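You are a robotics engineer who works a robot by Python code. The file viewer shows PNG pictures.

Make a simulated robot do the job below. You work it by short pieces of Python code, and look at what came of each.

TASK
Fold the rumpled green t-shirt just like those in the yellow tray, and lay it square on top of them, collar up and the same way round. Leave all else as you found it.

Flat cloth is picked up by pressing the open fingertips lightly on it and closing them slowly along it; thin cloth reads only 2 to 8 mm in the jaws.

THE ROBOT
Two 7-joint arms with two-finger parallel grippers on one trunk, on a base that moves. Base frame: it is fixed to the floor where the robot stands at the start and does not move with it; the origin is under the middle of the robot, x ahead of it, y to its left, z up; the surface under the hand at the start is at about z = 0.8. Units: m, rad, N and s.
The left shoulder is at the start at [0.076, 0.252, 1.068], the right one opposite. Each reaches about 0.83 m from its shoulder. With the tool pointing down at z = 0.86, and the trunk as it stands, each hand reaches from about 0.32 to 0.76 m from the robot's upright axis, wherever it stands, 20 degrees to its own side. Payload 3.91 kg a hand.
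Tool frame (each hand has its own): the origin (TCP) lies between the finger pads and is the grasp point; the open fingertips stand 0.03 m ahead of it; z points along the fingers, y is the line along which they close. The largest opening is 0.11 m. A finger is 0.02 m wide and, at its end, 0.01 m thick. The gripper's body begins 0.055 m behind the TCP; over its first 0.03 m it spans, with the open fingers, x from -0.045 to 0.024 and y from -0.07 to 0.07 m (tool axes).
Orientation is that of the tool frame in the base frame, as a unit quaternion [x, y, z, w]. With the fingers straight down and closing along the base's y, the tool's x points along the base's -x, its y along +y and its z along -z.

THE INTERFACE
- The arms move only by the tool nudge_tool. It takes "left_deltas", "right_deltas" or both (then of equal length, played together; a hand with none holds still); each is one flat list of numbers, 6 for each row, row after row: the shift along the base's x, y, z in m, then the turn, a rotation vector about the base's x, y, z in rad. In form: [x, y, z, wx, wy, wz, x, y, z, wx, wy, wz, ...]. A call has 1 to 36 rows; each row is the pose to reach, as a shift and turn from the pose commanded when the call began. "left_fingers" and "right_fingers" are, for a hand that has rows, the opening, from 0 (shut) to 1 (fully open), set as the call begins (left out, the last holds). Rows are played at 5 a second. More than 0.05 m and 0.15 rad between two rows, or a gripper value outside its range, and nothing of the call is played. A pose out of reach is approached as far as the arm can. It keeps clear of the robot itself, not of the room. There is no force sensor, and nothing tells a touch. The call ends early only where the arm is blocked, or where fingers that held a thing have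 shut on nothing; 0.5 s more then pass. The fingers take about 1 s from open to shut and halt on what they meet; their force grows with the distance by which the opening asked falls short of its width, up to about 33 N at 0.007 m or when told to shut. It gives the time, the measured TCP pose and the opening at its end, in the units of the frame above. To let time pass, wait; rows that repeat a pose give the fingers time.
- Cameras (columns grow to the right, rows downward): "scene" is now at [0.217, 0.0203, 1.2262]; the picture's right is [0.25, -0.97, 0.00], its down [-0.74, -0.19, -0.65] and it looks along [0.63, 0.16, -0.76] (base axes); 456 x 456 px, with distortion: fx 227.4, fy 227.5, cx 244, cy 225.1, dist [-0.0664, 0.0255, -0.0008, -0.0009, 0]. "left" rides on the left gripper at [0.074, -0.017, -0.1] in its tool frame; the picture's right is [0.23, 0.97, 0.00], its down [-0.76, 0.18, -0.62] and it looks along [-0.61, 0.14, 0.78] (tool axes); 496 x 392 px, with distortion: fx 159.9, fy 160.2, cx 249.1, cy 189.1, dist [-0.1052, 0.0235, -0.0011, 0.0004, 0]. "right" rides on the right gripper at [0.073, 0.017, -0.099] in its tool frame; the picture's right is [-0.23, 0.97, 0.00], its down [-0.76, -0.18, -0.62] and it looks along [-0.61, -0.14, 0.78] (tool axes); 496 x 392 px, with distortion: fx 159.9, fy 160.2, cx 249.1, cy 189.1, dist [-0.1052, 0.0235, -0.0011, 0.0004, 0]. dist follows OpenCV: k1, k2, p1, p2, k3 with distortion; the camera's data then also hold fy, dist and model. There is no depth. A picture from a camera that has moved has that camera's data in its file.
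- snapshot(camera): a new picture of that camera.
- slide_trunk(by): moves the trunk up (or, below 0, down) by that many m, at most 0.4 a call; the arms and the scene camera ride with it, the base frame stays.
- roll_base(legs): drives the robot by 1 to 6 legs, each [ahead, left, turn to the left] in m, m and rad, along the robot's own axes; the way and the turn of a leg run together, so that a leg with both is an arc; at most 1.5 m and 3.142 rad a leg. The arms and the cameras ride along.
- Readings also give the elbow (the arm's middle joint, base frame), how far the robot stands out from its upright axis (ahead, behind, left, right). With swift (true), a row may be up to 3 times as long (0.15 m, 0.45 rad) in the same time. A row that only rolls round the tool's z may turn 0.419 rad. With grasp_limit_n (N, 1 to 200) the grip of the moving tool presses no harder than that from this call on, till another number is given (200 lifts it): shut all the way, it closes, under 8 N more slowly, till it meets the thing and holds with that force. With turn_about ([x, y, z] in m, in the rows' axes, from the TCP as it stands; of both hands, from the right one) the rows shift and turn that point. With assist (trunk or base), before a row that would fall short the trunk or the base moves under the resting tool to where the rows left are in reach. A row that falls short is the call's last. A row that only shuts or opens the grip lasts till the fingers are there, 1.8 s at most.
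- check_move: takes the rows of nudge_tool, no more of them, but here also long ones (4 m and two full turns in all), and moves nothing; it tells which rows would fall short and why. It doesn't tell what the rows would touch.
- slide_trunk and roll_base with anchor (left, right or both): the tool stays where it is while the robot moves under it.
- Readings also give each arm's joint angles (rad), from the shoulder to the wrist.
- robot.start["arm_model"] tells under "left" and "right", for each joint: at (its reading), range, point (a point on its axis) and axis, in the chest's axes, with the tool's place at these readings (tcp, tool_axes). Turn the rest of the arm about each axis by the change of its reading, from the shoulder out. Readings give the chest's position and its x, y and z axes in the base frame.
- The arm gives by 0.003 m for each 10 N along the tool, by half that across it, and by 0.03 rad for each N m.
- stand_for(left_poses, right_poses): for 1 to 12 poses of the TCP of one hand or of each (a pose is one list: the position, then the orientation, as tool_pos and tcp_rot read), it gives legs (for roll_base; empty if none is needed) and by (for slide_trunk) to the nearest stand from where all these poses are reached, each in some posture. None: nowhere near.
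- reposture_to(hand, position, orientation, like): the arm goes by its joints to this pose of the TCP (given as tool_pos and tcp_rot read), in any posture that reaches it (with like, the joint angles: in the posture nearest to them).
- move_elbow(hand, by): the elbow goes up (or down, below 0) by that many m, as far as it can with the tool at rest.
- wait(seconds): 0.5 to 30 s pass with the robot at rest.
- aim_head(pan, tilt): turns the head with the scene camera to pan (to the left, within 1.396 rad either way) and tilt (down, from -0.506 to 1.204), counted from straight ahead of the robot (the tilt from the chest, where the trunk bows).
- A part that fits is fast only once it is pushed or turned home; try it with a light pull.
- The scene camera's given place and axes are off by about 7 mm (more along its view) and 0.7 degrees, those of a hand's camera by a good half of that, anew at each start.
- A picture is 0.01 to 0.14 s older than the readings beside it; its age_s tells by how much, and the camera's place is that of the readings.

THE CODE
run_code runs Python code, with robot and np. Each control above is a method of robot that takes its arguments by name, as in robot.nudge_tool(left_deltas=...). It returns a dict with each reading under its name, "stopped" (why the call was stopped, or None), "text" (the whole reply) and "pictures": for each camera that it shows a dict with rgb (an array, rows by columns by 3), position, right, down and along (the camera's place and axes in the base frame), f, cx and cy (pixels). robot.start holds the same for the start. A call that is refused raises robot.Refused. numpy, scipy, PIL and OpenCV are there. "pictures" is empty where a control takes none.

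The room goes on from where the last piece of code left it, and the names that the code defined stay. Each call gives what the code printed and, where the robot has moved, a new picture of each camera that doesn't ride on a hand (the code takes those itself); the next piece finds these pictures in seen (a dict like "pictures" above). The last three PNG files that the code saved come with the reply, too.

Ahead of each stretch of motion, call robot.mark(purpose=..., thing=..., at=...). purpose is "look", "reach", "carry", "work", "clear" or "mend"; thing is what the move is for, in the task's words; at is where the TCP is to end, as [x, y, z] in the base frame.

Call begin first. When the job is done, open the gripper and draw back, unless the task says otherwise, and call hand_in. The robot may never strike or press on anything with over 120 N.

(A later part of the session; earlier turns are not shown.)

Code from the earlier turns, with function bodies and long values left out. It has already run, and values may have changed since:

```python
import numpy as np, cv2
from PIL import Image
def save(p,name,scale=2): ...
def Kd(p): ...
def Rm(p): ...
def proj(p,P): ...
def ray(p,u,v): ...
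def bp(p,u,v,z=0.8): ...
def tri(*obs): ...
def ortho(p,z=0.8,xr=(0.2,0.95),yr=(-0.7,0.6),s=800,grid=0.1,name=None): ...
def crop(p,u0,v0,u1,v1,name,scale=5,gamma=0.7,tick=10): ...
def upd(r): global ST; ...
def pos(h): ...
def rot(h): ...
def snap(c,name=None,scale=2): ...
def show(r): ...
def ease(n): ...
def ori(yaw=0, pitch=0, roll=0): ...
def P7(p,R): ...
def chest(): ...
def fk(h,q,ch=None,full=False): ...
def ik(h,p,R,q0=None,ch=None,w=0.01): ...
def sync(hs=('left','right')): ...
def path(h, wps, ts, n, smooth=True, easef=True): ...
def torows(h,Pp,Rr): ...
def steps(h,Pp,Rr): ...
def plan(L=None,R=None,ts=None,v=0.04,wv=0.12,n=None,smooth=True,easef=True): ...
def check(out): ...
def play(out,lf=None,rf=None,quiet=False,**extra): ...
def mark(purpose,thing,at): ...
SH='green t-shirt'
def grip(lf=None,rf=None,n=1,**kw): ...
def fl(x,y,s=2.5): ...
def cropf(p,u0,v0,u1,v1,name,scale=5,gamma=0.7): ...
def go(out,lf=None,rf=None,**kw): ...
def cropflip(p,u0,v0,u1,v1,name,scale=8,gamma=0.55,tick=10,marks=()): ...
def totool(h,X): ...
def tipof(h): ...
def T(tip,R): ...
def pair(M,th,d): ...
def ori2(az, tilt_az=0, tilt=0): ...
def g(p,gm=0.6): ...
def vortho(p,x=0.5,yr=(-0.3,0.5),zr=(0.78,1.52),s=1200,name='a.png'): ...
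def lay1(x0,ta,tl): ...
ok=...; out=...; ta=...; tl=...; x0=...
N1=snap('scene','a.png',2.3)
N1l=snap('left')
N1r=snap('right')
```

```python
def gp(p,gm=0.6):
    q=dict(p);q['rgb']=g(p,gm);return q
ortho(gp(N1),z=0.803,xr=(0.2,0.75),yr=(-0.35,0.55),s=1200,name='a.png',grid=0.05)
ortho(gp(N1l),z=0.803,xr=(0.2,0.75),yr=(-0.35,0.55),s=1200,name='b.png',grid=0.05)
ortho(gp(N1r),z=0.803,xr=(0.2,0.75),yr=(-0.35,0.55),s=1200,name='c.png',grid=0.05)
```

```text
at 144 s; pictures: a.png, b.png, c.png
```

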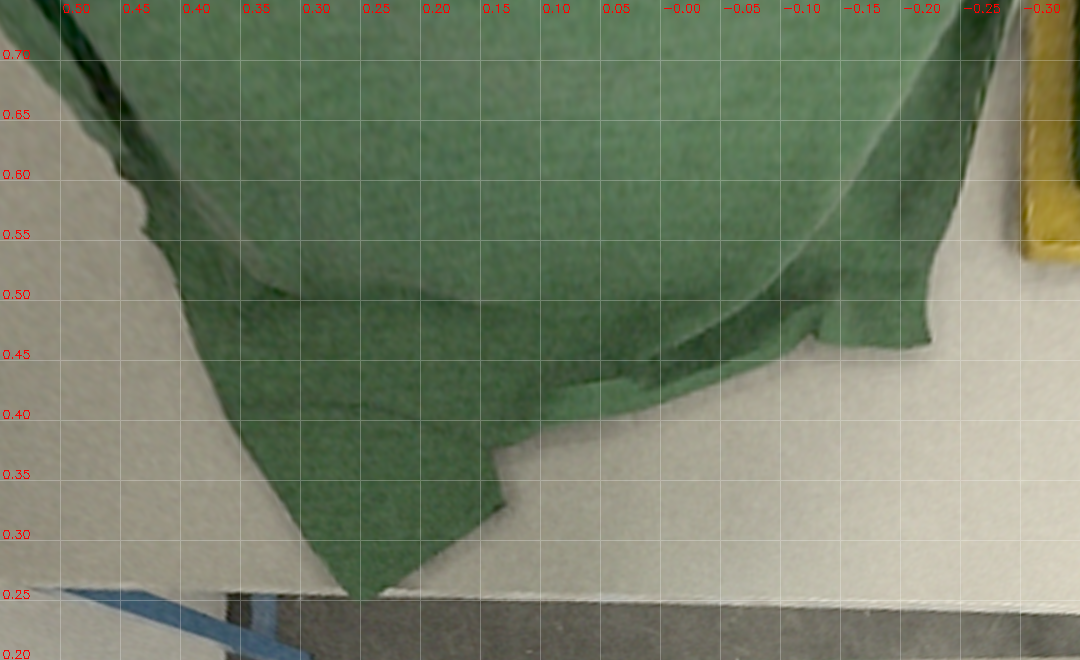

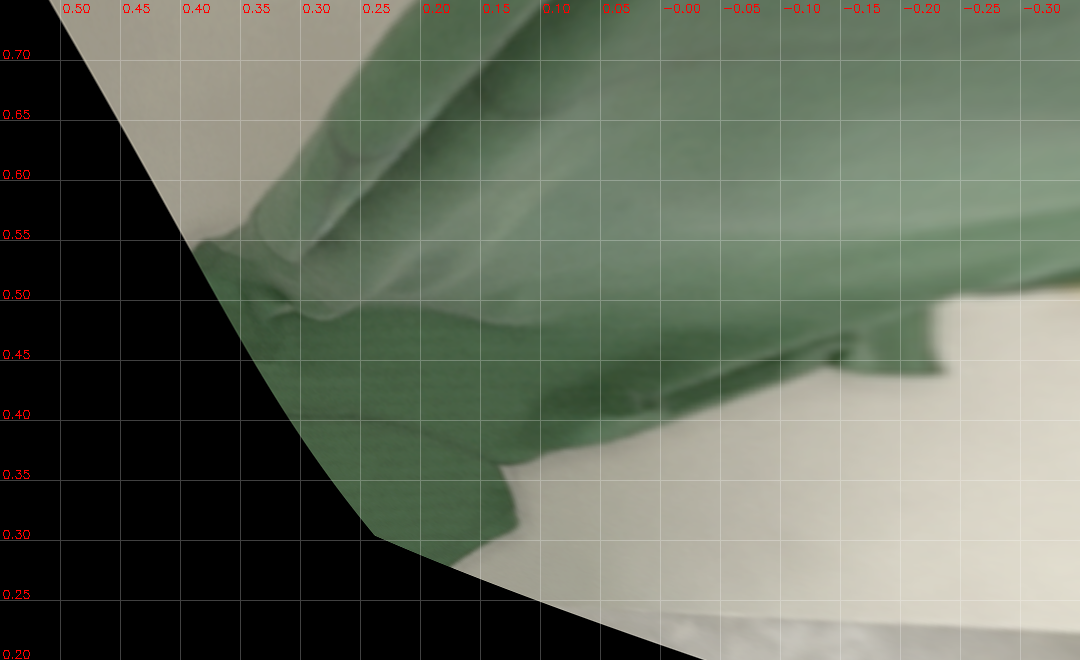

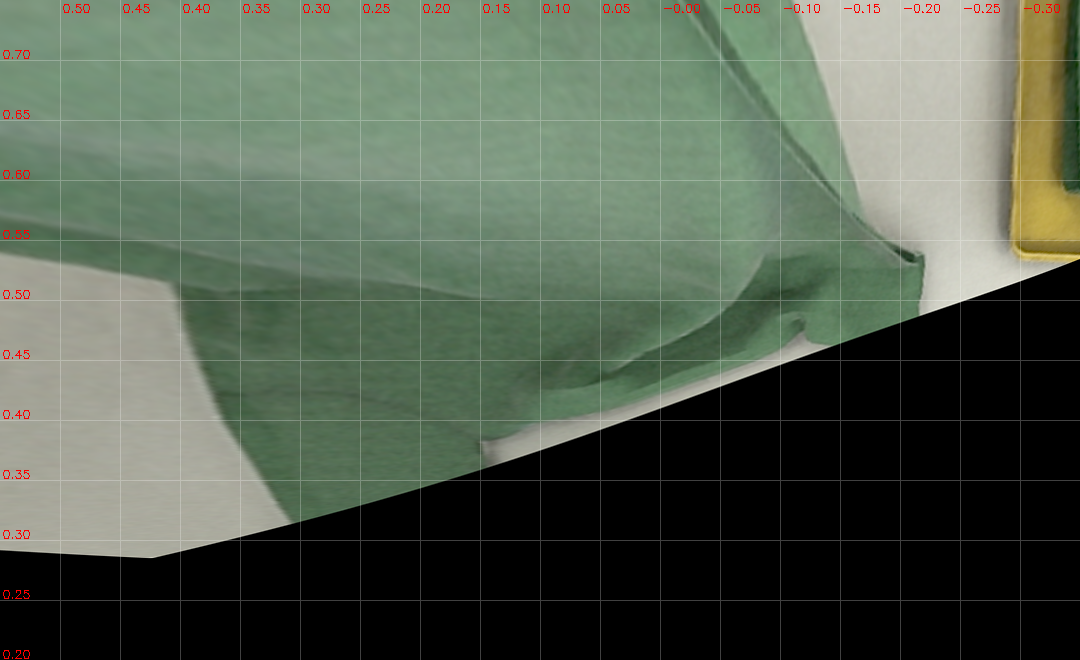

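```python
mark('work',SH+': lay it flat, face down',[0.86,0.355,0.85])
r=upd(robot.slide_trunk(by=-0.16,anchor='both')); show(r)
if r['stopped'] is None:
    r=upd(robot.roll_base(legs=[[0.09,0,0]])); show(r); print(r['text'])
sync()
N2=snap('scene','a.png',2.3);N2l=snap('left');N2r=snap('right')
save(np.ascontiguousarray(g(N2l)[::-1,::-1]),'b.png',2)
```

```text
t 146.6 stopped None
left [0.5208 0.3343 1.2292] w 0.0034 z [ 0.52 -0.13 -0.84] y [0.83 0.29 0.47] q [ 2.76  1.02 -1.48  1.67  1.74 -1.66 -0.6 ] elb [0.23 0.52 1.21]
right [ 0.5268 -0.2076  1.149 ] w 0.0041 z [ 0.3   0.36 -0.88] y [-0.55  0.82  0.14] q [ 2.16  0.77 -0.91  1.74 -1.47  1.77 -2.69] elb [ 0.33 -0.47  1.12]
chest [0.0558, 0.0, 1.0964] base [0.0027, -0.0014, -0.001]
t 148.4 stopped None
left [0.6116 0.3347 1.2278] w 0.0034 z [ 0.51 -0.13 -0.85] y [0.84 0.3  0.46] q [ 2.75  1.02 -1.48  1.66  1.75 -1.66 -0.6 ] elb [0.32 0.52 1.21]
right [ 0.6181 -0.2084  1.1476] w 0.0041 z [ 0.3   0.36 -0.88] y [-0.55  0.82  0.15] q [ 2.16  0.77 -0.9   1.74 -1.47  1.77 -2.69] elb [ 0.42 -0.47  1.12]
chest [0.1462, 0.0, 1.0961] base [0.0868, -0.0001, 0.0]
time: 148.4
left_tool_pos: [0.6116, 0.3347, 1.2278]
left_tcp_rot: [0.584, 0.764, 0.106, 0.254]
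left_width: 0.0034
left_joint angles: [2.754, 1.019, -1.48, 1.662, 1.749, -1.66, -0.602]
left_elbow: [0.3199, 0.5201, 1.2089]
right_tool_pos: [0.6181, -0.2084, 1.1476]
right_tcp_rot: [-0.268, 0.932, 0.137, 0.2]
right_width: 0.0041
right_joint angles: [2.159, 0.768, -0.904, 1.737, -1.466, 1.768, -2.69]
right_elbow: [0.417, -0.466, 1.118]
trunk travel left (down, up): [-0.35, 0.164]
robot x, y, heading: [0.0868, -0.0001, 0.0]
stands out: [0.56, 0.3, 0.59, 0.55]
chest position: [0.1462, 0.0, 1.0961]
chest axes: [[0.8591, 0.0, -0.5119], [0.0, 1.0, 0.0], [0.5119, 0.0, 0.8591]]
head pan, tilt: [0.152, 0.798]
at 151 s; pictures: scene, a.png, b.png
```

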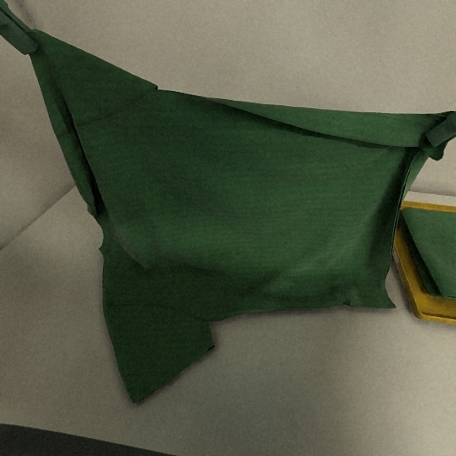

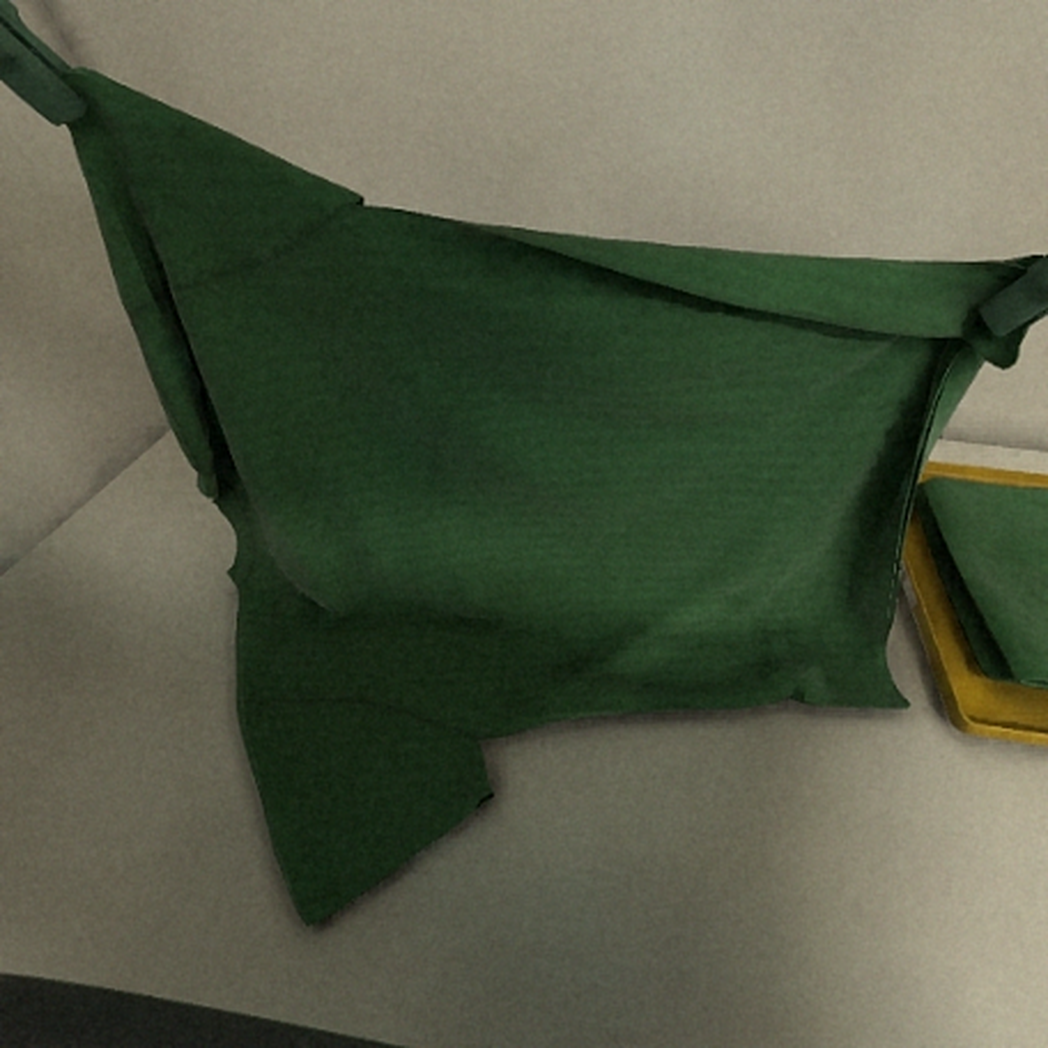

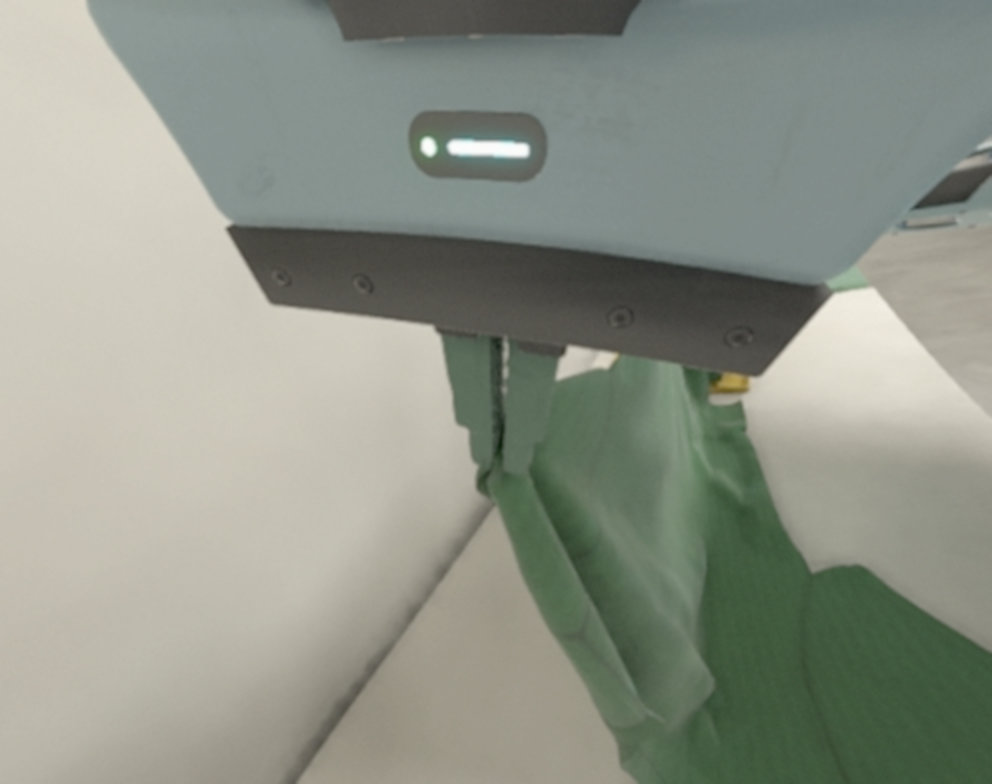

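```python
N2=snap('scene')
ortho(gp(N2),z=0.803,xr=(0.2,0.8),yr=(-0.35,0.55),s=1200,name='a.png',grid=0.05)
crop(N2,60,120,180,300,'b.png',scale=6,gamma=0.45)
cropflip(N2l,100,0,280,170,'c.png',scale=6,gamma=0.6)
```

```text
at 151 s; pictures: a.png, b.png, c.png
```

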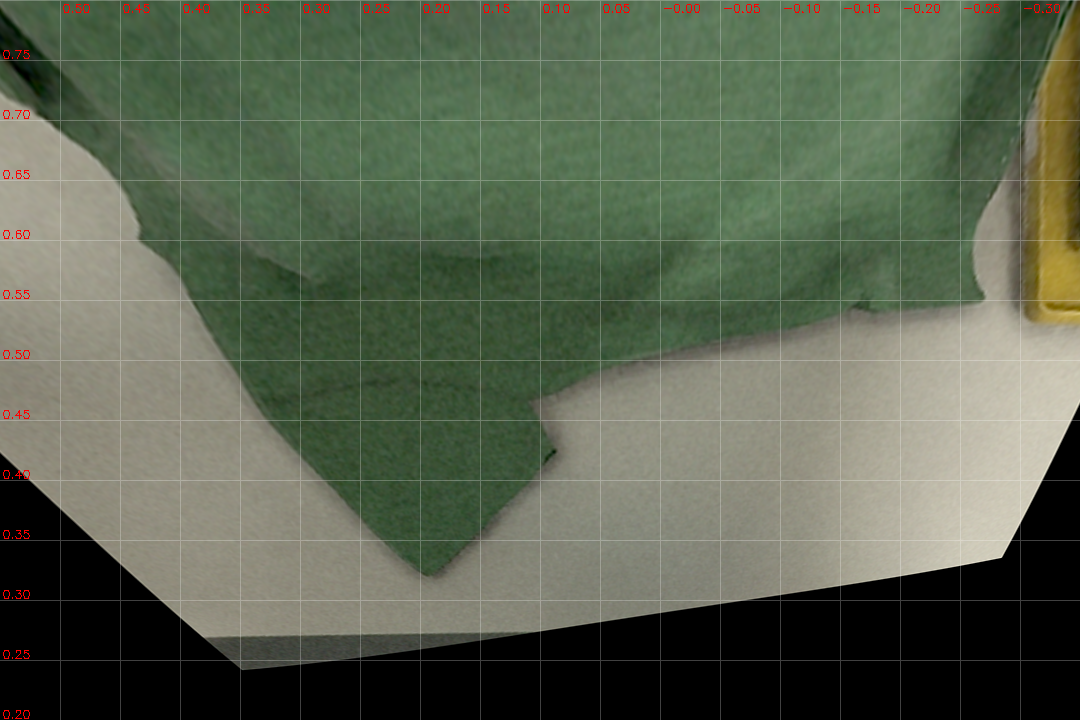

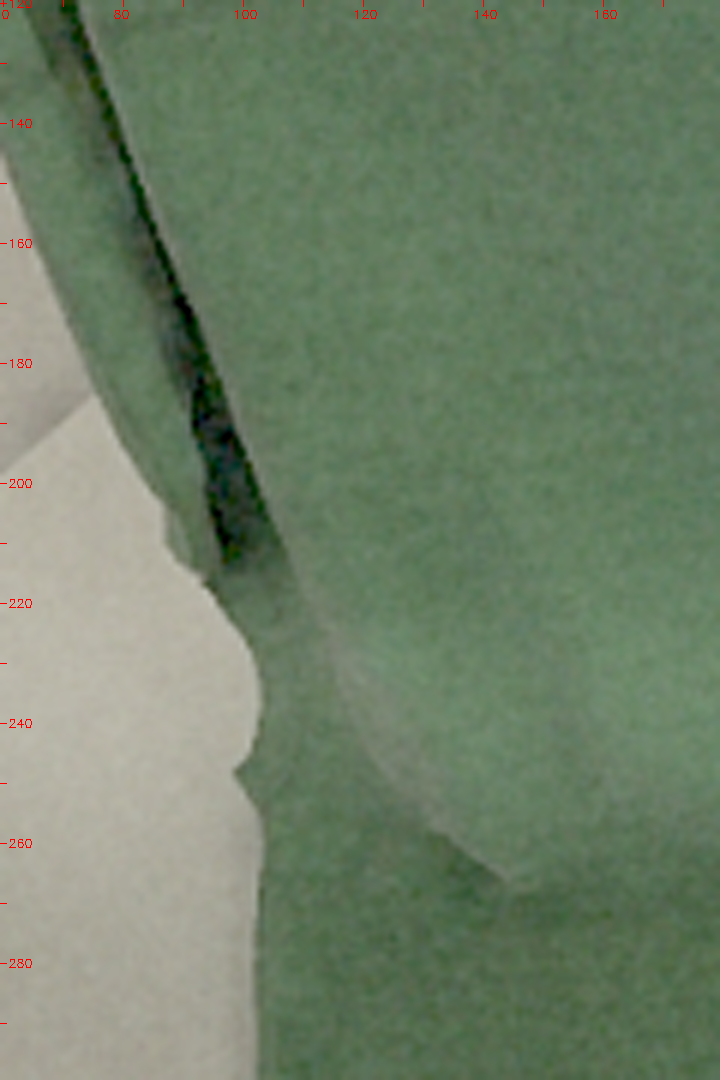

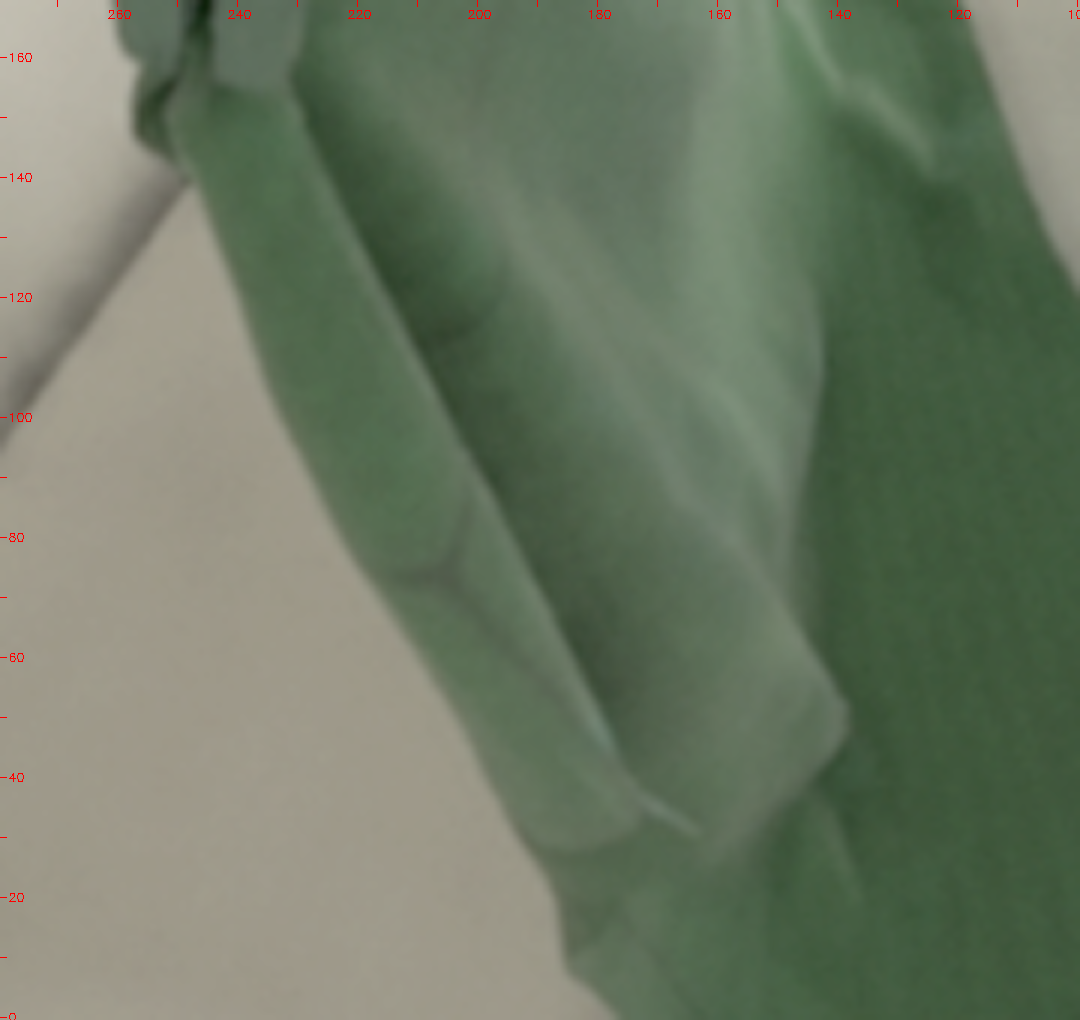

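```python
L=[T([0.715,0.345,1.09],ori2(-76,-10,34)),T([0.825,0.365,0.97],ori2(-77,0,38)),T([0.912,0.378,0.875],ori2(-77,5,42)),T([0.902,0.378,0.828],ori2(-77,5,40))]
Rr=[T([0.705,-0.184,1.03],ori2(28,42,30)),T([0.80,-0.164,0.93],ori2(22,32,35)),T([0.885,-0.15,0.853],ori2(18,22,40)),T([0.895,-0.15,0.825],ori2(18,22,40))]
out=plan(L=L,R=Rr,v=0.022)
r=go(out)
N3=snap('scene','a.png',2.3);N3l=snap('left');N3r=snap('right')
save(np.ascontiguousarray(g(N3l)[::-1,::-1]),'b.png',2);save(np.ascontiguousarray(g(N3r)[::-1,::-1]),'c.png',2)
```

```text
check: 25 rows; every row is in reach
t 156.1 stopped None
left [0.882  0.3767 0.8517] w 0.0034 z [ 0.65  0.05 -0.76] y [0.74 0.2  0.64] q [ 1.98  0.56 -1.63  0.78  1.3  -0.74 -0.98] elb [0.46 0.4  1.05]
right [ 0.8766 -0.1568  0.8487] w 0.0041 z [ 0.6   0.24 -0.77] y [-0.33  0.94  0.04] q [ 1.8   0.29 -1.16  0.83 -2.08  0.9  -2.96] elb [ 0.48 -0.32  1.  ]
chest [0.1455, -0.0001, 1.0964] base [0.0871, -0.0001, 0.0]
at 156 s; pictures: scene, a.png, b.png, c.png
```

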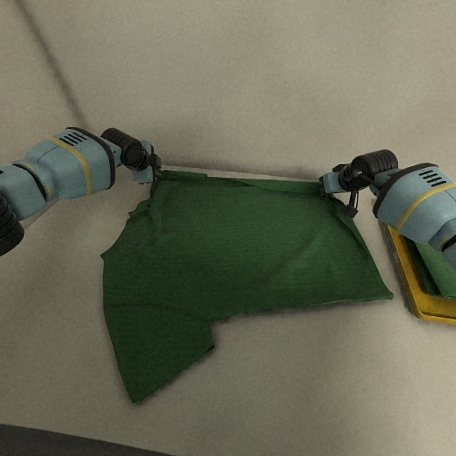

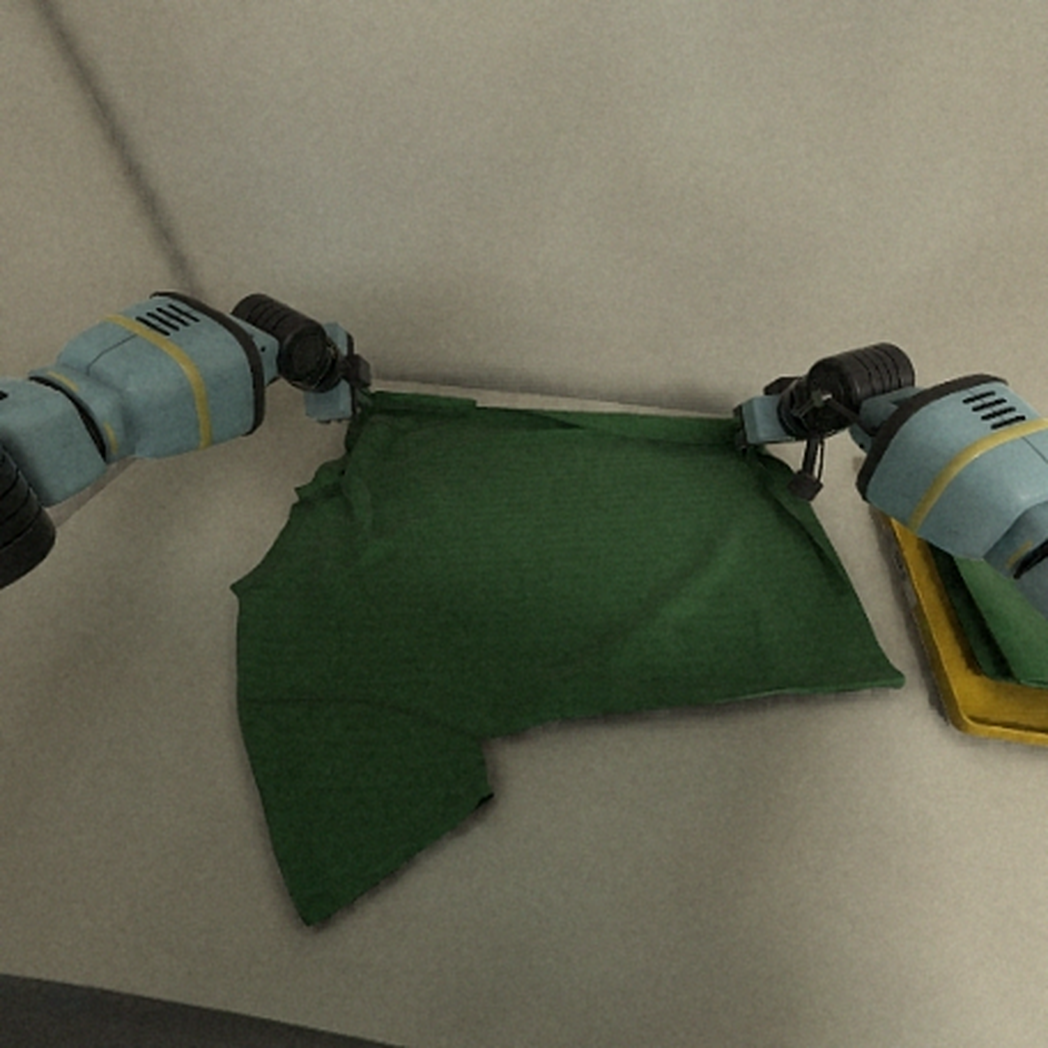

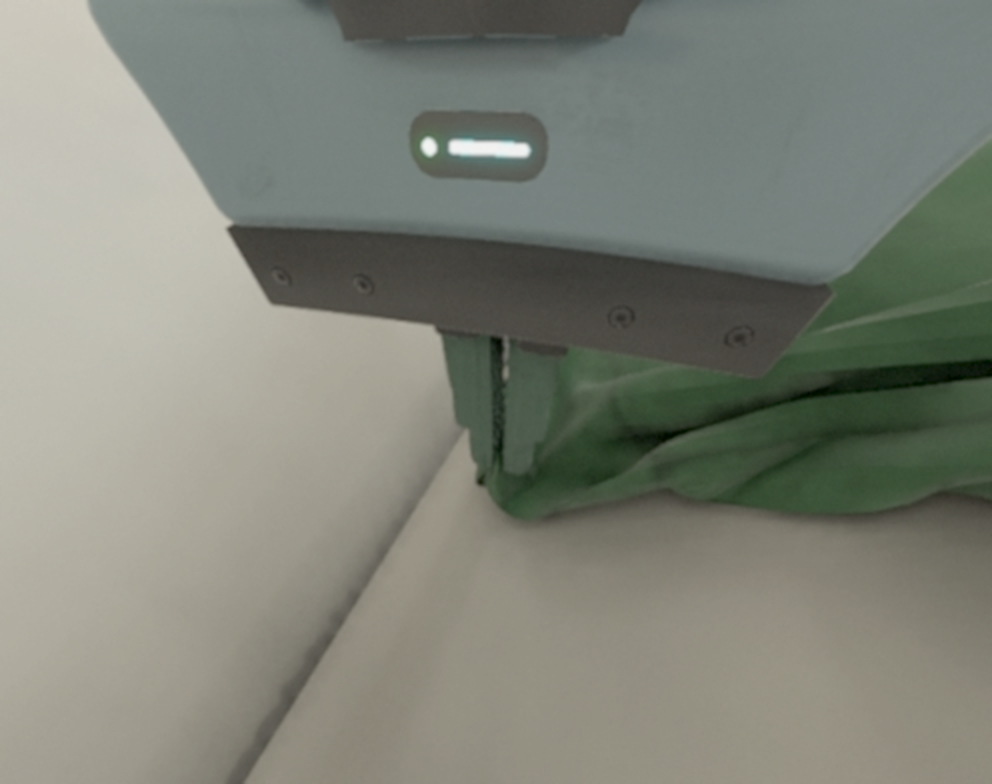

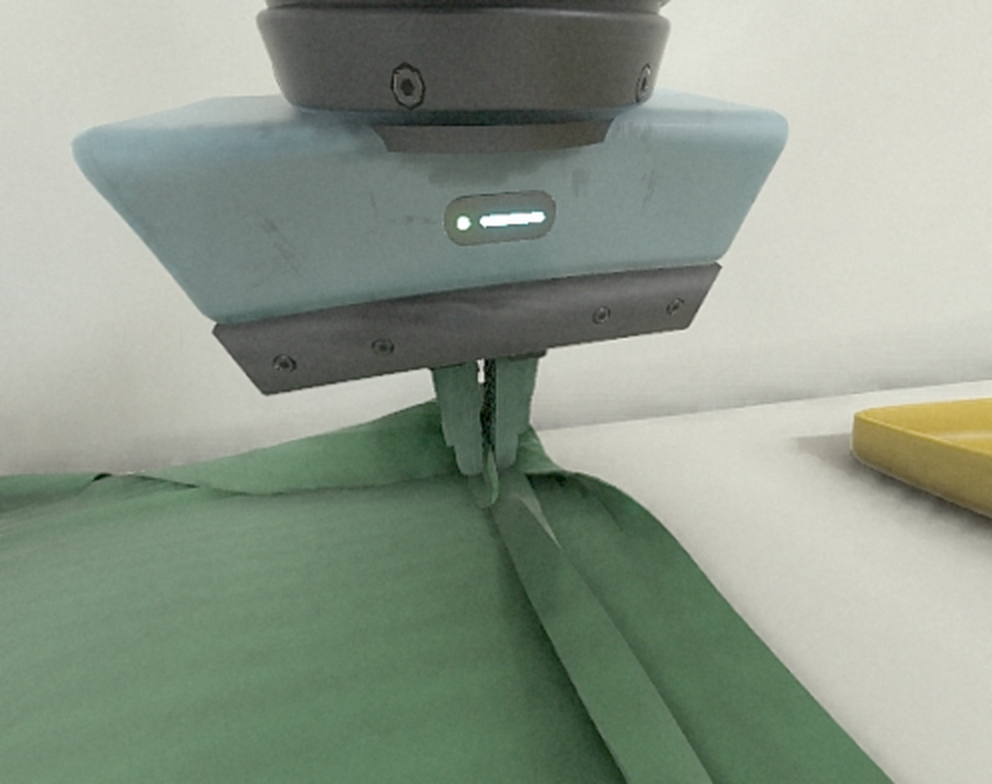

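```python
mark('clear',SH,[0.55,0.40,1.0])
r=grip(lf=0.35,rf=0.35,n=3)
out=plan(L=[T([0.885,0.385,0.90],ori2(-77,5,38)),T([0.62,0.46,1.0],ori2(-77,0,20))],R=[T([0.875,-0.16,0.90],ori2(16,22,38)),T([0.60,-0.33,1.0],ori2(-40,10,15))],v=0.035)
r=go(out)
O1=snap('scene','a.png',2.3);O1l=snap('left');O1r=snap('right')
ortho(gp(O1),z=0.803,xr=(0.25,1.05),yr=(-0.35,0.55),s=1200,name='b.png',grid=0.05)
```

```text
t 157.6 widths 0.0384 0.0381 None
check: 14 rows; every row is in reach
t 161.0 stopped None
left [0.6086 0.4601 1.029 ] w 0.0384 z [ 0.35 -0.   -0.94] y [0.91 0.23 0.34] q [ 2.42  1.33 -1.57  1.78  1.55 -1.53 -0.89] elb [0.27 0.57 1.12]
right [ 0.5912 -0.3307  1.0296] w 0.0381 z [ 0.26  0.04 -0.97] y [0.62 0.76 0.2 ] q [ 1.95  1.07 -0.96  1.95 -1.64  1.83 -1.62] elb [ 0.34 -0.53  1.07]
chest [0.1456, 0.0001, 1.0954] base [0.0871, -0.0001, 0.0]
at 161 s; pictures: scene, a.png, b.png
```

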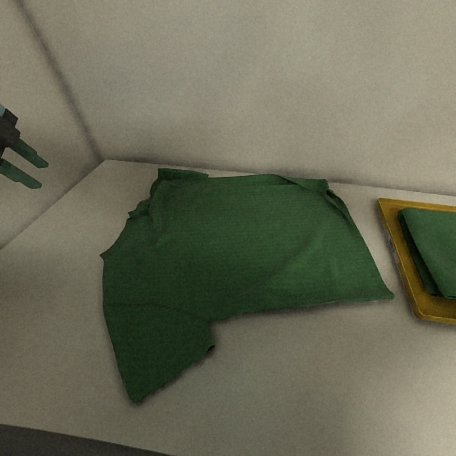

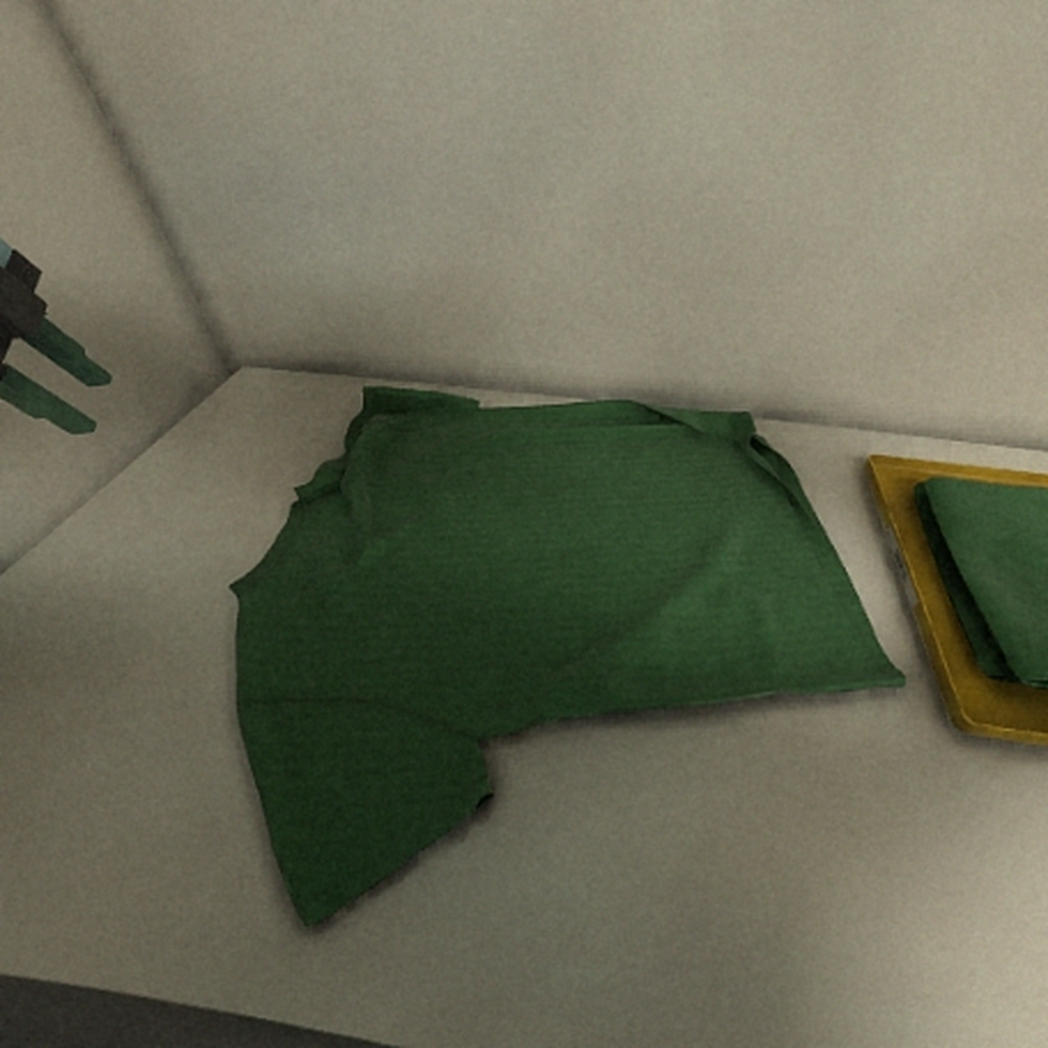

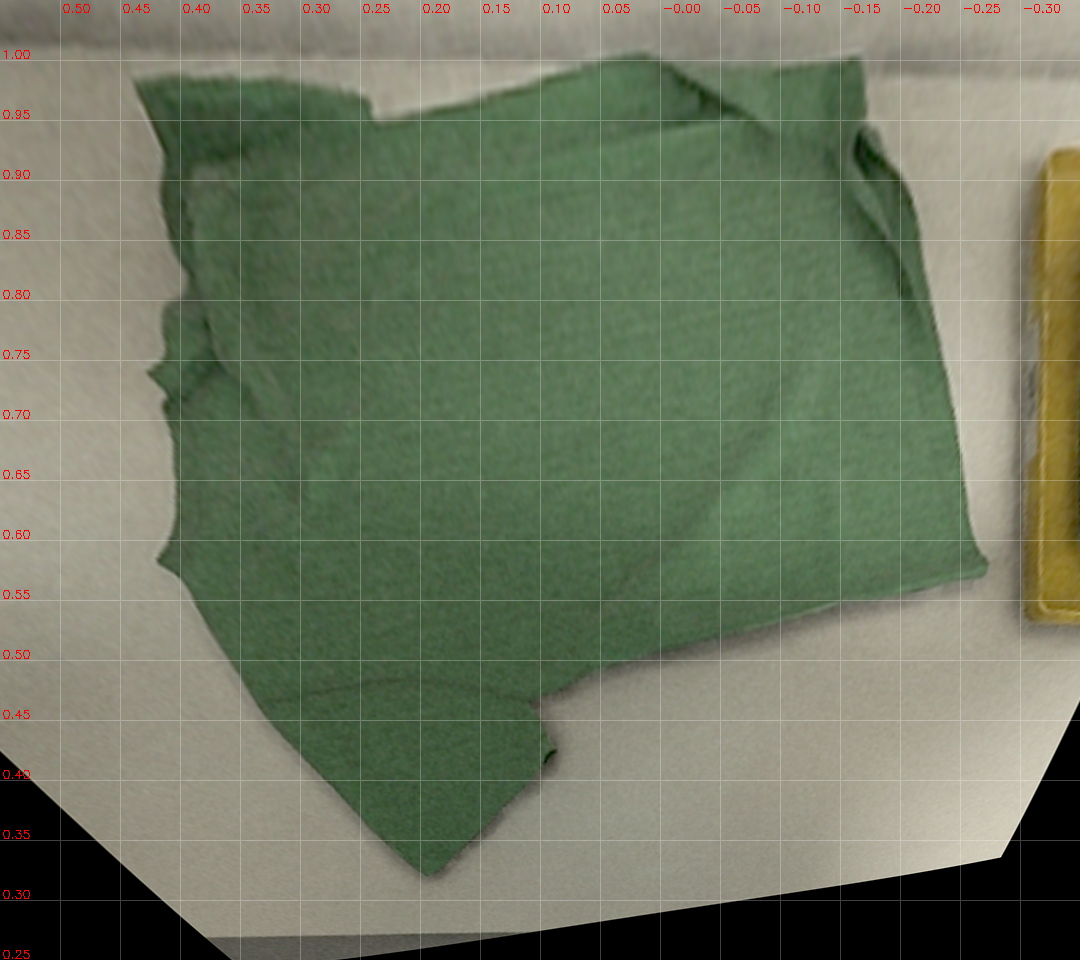

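```python
save(np.ascontiguousarray(g(O1l)[::-1,::-1]),'a.png',2.2);save(np.ascontiguousarray(g(O1r)[::-1,::-1]),'b.png',2.2)
crop(O1,90,155,230,275,'c.png',scale=8,gamma=0.45)
```

```text
at 161 s; pictures: a.png, b.png, c.png
```

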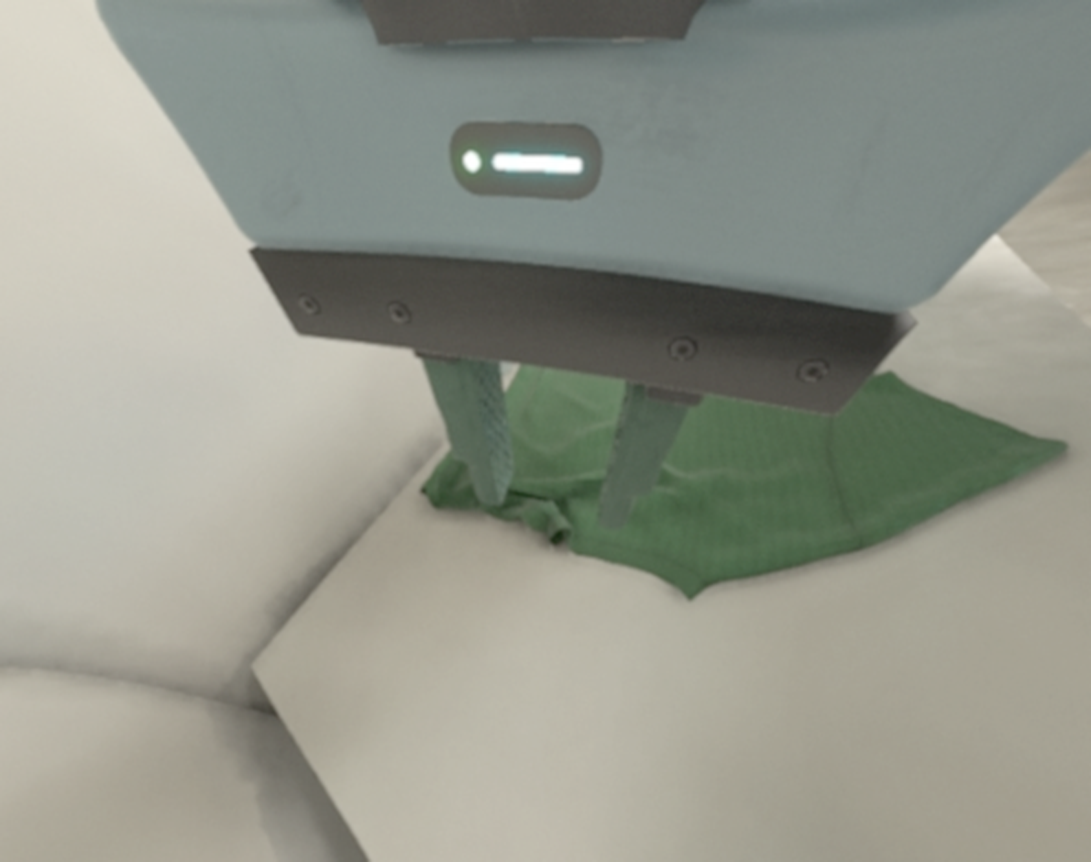

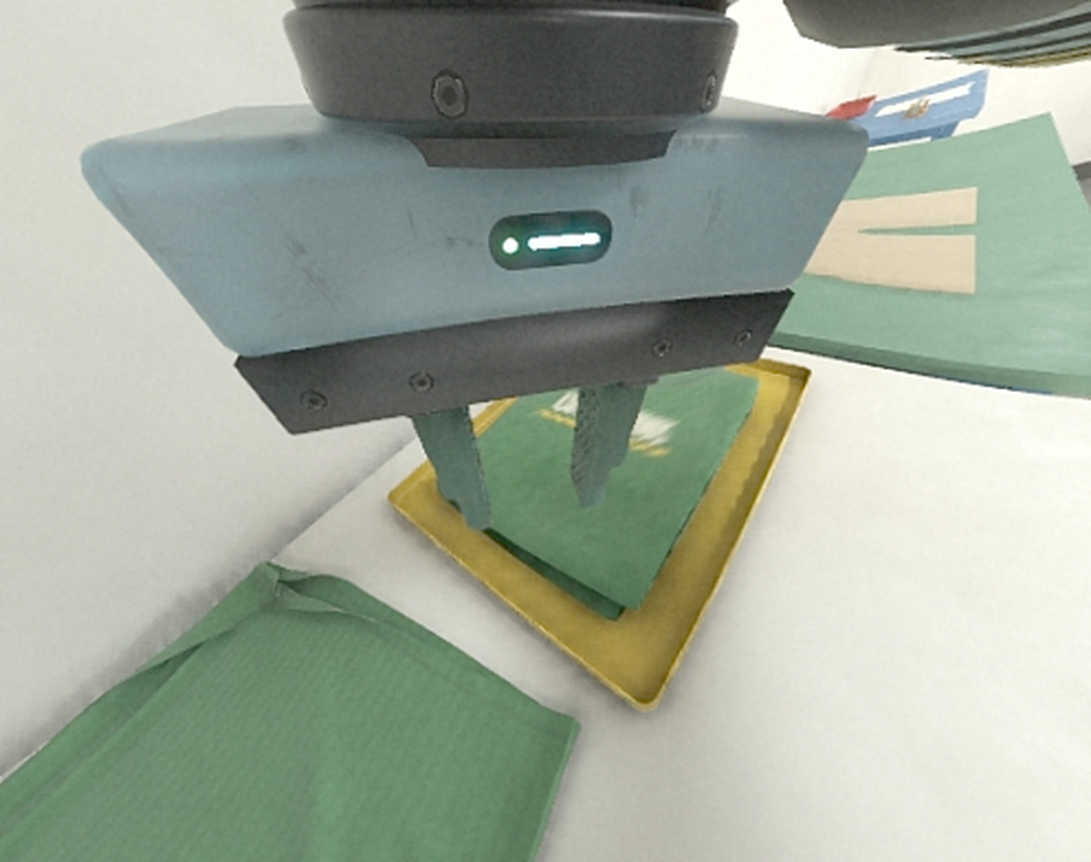

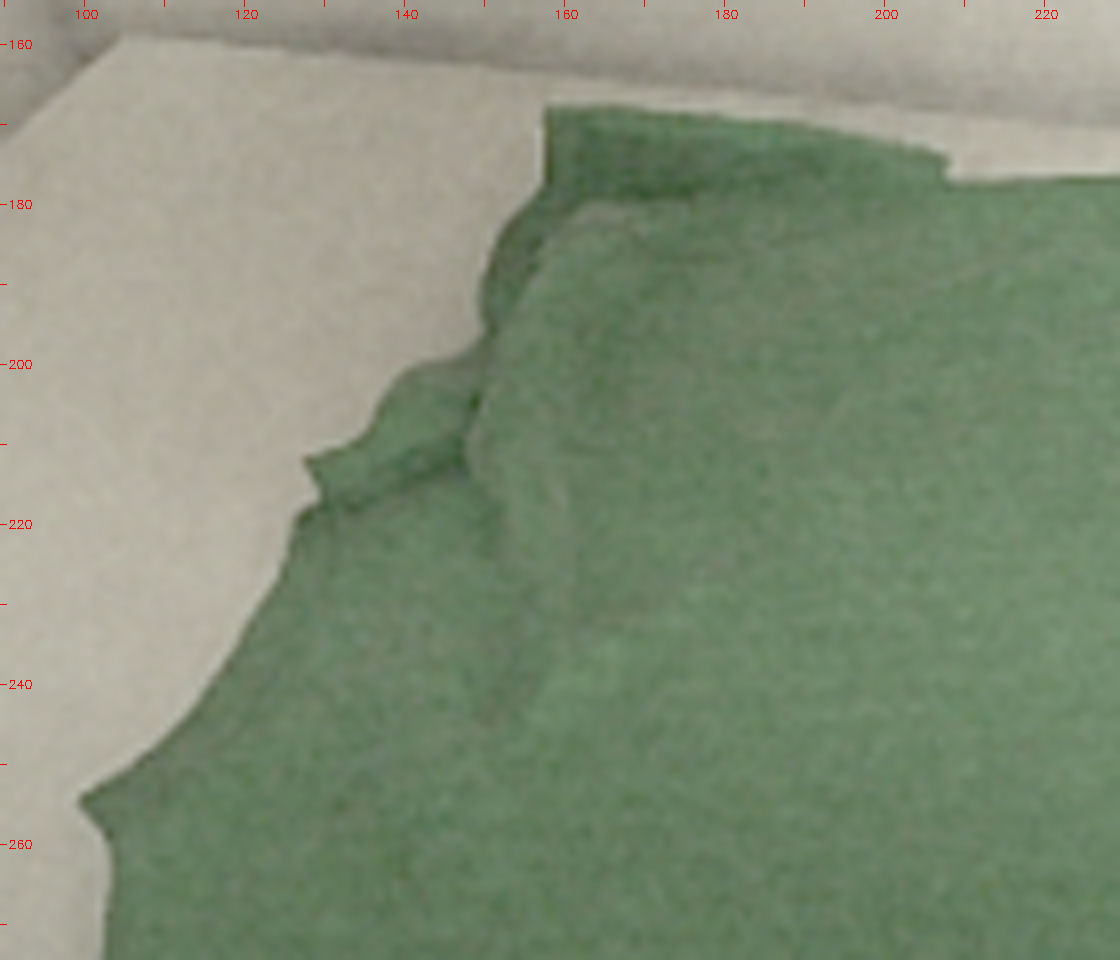

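```python
mark('reach',SH+': near sleeve and near hem corner',[0.355,0.193,0.83])
r=upd(robot.roll_base(legs=[[-0.125,0,0]])); show(r); sync()
L=[T([0.355,0.193,0.86],ori2(-85)),T([0.355,0.193,0.80],ori2(-85)),T([0.29,0.235,1.02],ori2(-92,-60,15)),T([0.45,0.24,0.97],ori2(-92)),T([0.535,0.24,0.83],ori2(-92,180,20))]
Rr=[T([0.595,-0.258,0.86],ori2(-78)),T([0.595,-0.258,0.80],ori2(-78)),T([0.29,-0.255,0.89],ori2(-90)),T([0.36,-0.255,0.87],ori2(-90)),T([0.40,-0.255,0.82],ori2(-90,180,20))]
out=plan(L=L,R=Rr); check(out)
O2=snap('scene');ortho(gp(O2),z=0.803,xr=(0.25,1.05),yr=(-0.35,0.55),s=1200,name='b.png',grid=0.05)
```

```text
t 162.6 stopped None
left [0.4844 0.4591 1.0293] w 0.0384 z [ 0.35 -0.   -0.94] y [0.91 0.23 0.34] q [ 2.42  1.32 -1.57  1.78  1.55 -1.53 -0.89] elb [0.14 0.57 1.12]
right [ 0.4654 -0.3318  1.0299] w 0.0381 z [ 0.26  0.04 -0.97] y [0.61 0.76 0.2 ] q [ 1.95  1.07 -0.96  1.95 -1.64  1.83 -1.63] elb [ 0.22 -0.53  1.07]
chest [0.0204, 0.0, 1.0953] base [-0.0365, -0.002, -0.007]
check: 43 rows; every row is in reach
at 163 s; pictures: scene, b.png
```

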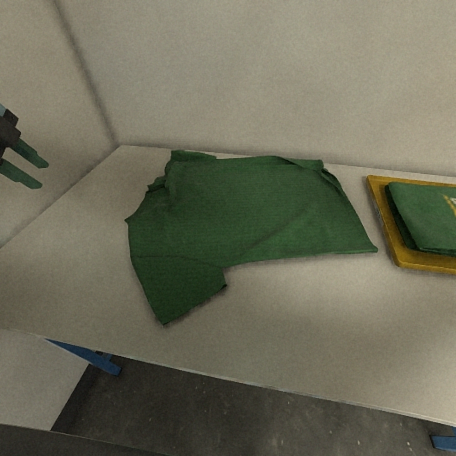

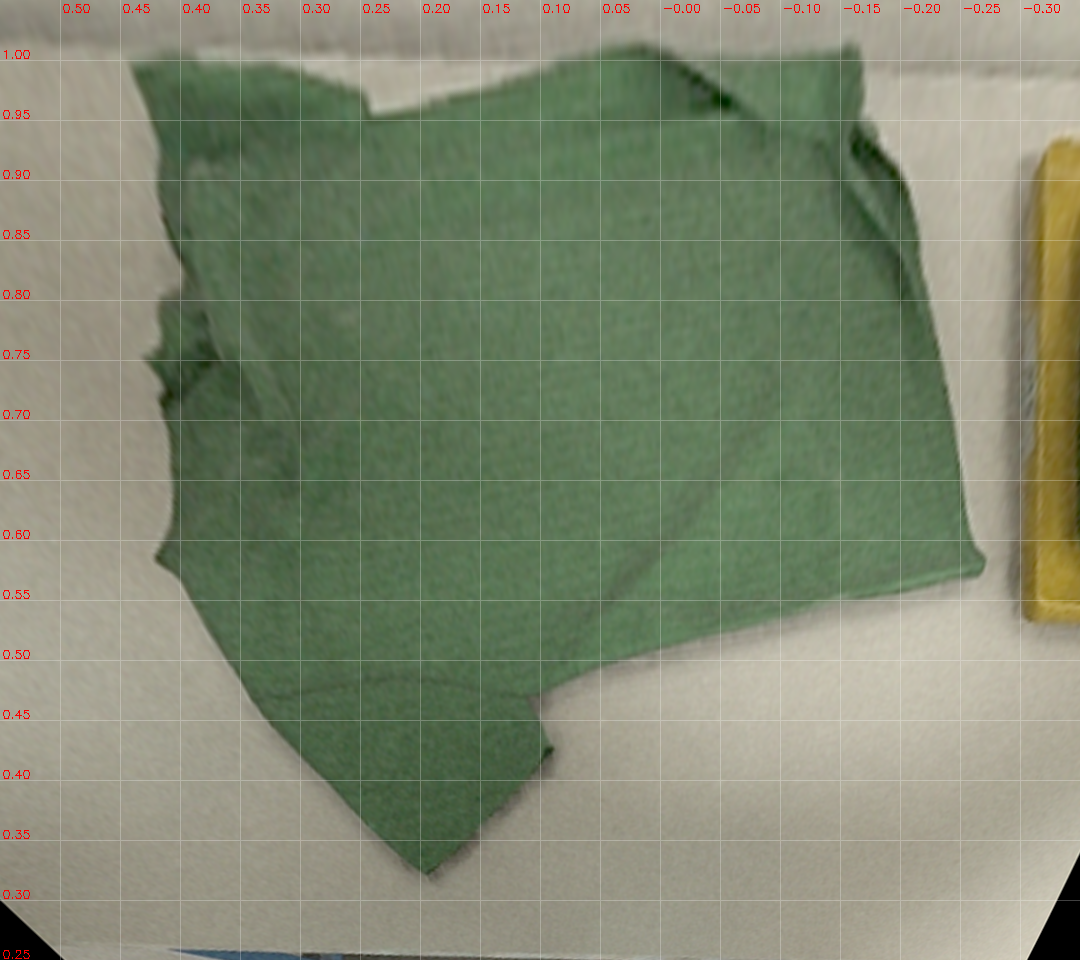

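```python
out=plan(L=[T([0.352,0.192,0.855],ori2(-86))],R=[T([0.592,-0.255,0.855],ori2(-78))],v=0.035)
r=go(out,lf=0.36,rf=0.36)
P1l=snap('left');P1r=snap('right')
a=ortho(gp(P1l),z=0.803,xr=(0.27,0.47),yr=(0.08,0.30),s=2500,grid=0.02)
b=ortho(gp(P1r),z=0.803,xr=(0.52,0.72),yr=(-0.34,-0.12),s=2500,grid=0.02)
Image.fromarray(np.hstack([a,b])).save('a.png')
save(np.ascontiguousarray(g(P1l)[::-1,::-1]),'b.png',2)
```

```text
check: 11 rows; every row is in reach
t 165.9 stopped None
left [0.352  0.1923 0.8848] w 0.0384 z [ 0. -0. -1.] y [ 1.    0.07 -0.  ] q [ 2.21  0.88 -1.71  2.29  1.57 -1.48 -0.09] elb [0.27 0.49 1.1 ]
right [ 0.5929 -0.2547  0.8848] w 0.0381 z [ 0. -0. -1.] y [0.98 0.21 0.  ] q [ 1.86  0.56 -1.15  1.25 -1.87  1.77 -1.16] elb [ 0.33 -0.41  1.02]
chest [0.0208, 0.0, 1.0941] base [-0.0369, -0.002, -0.007]
at 166 s; pictures: scene, a.png, b.png
```

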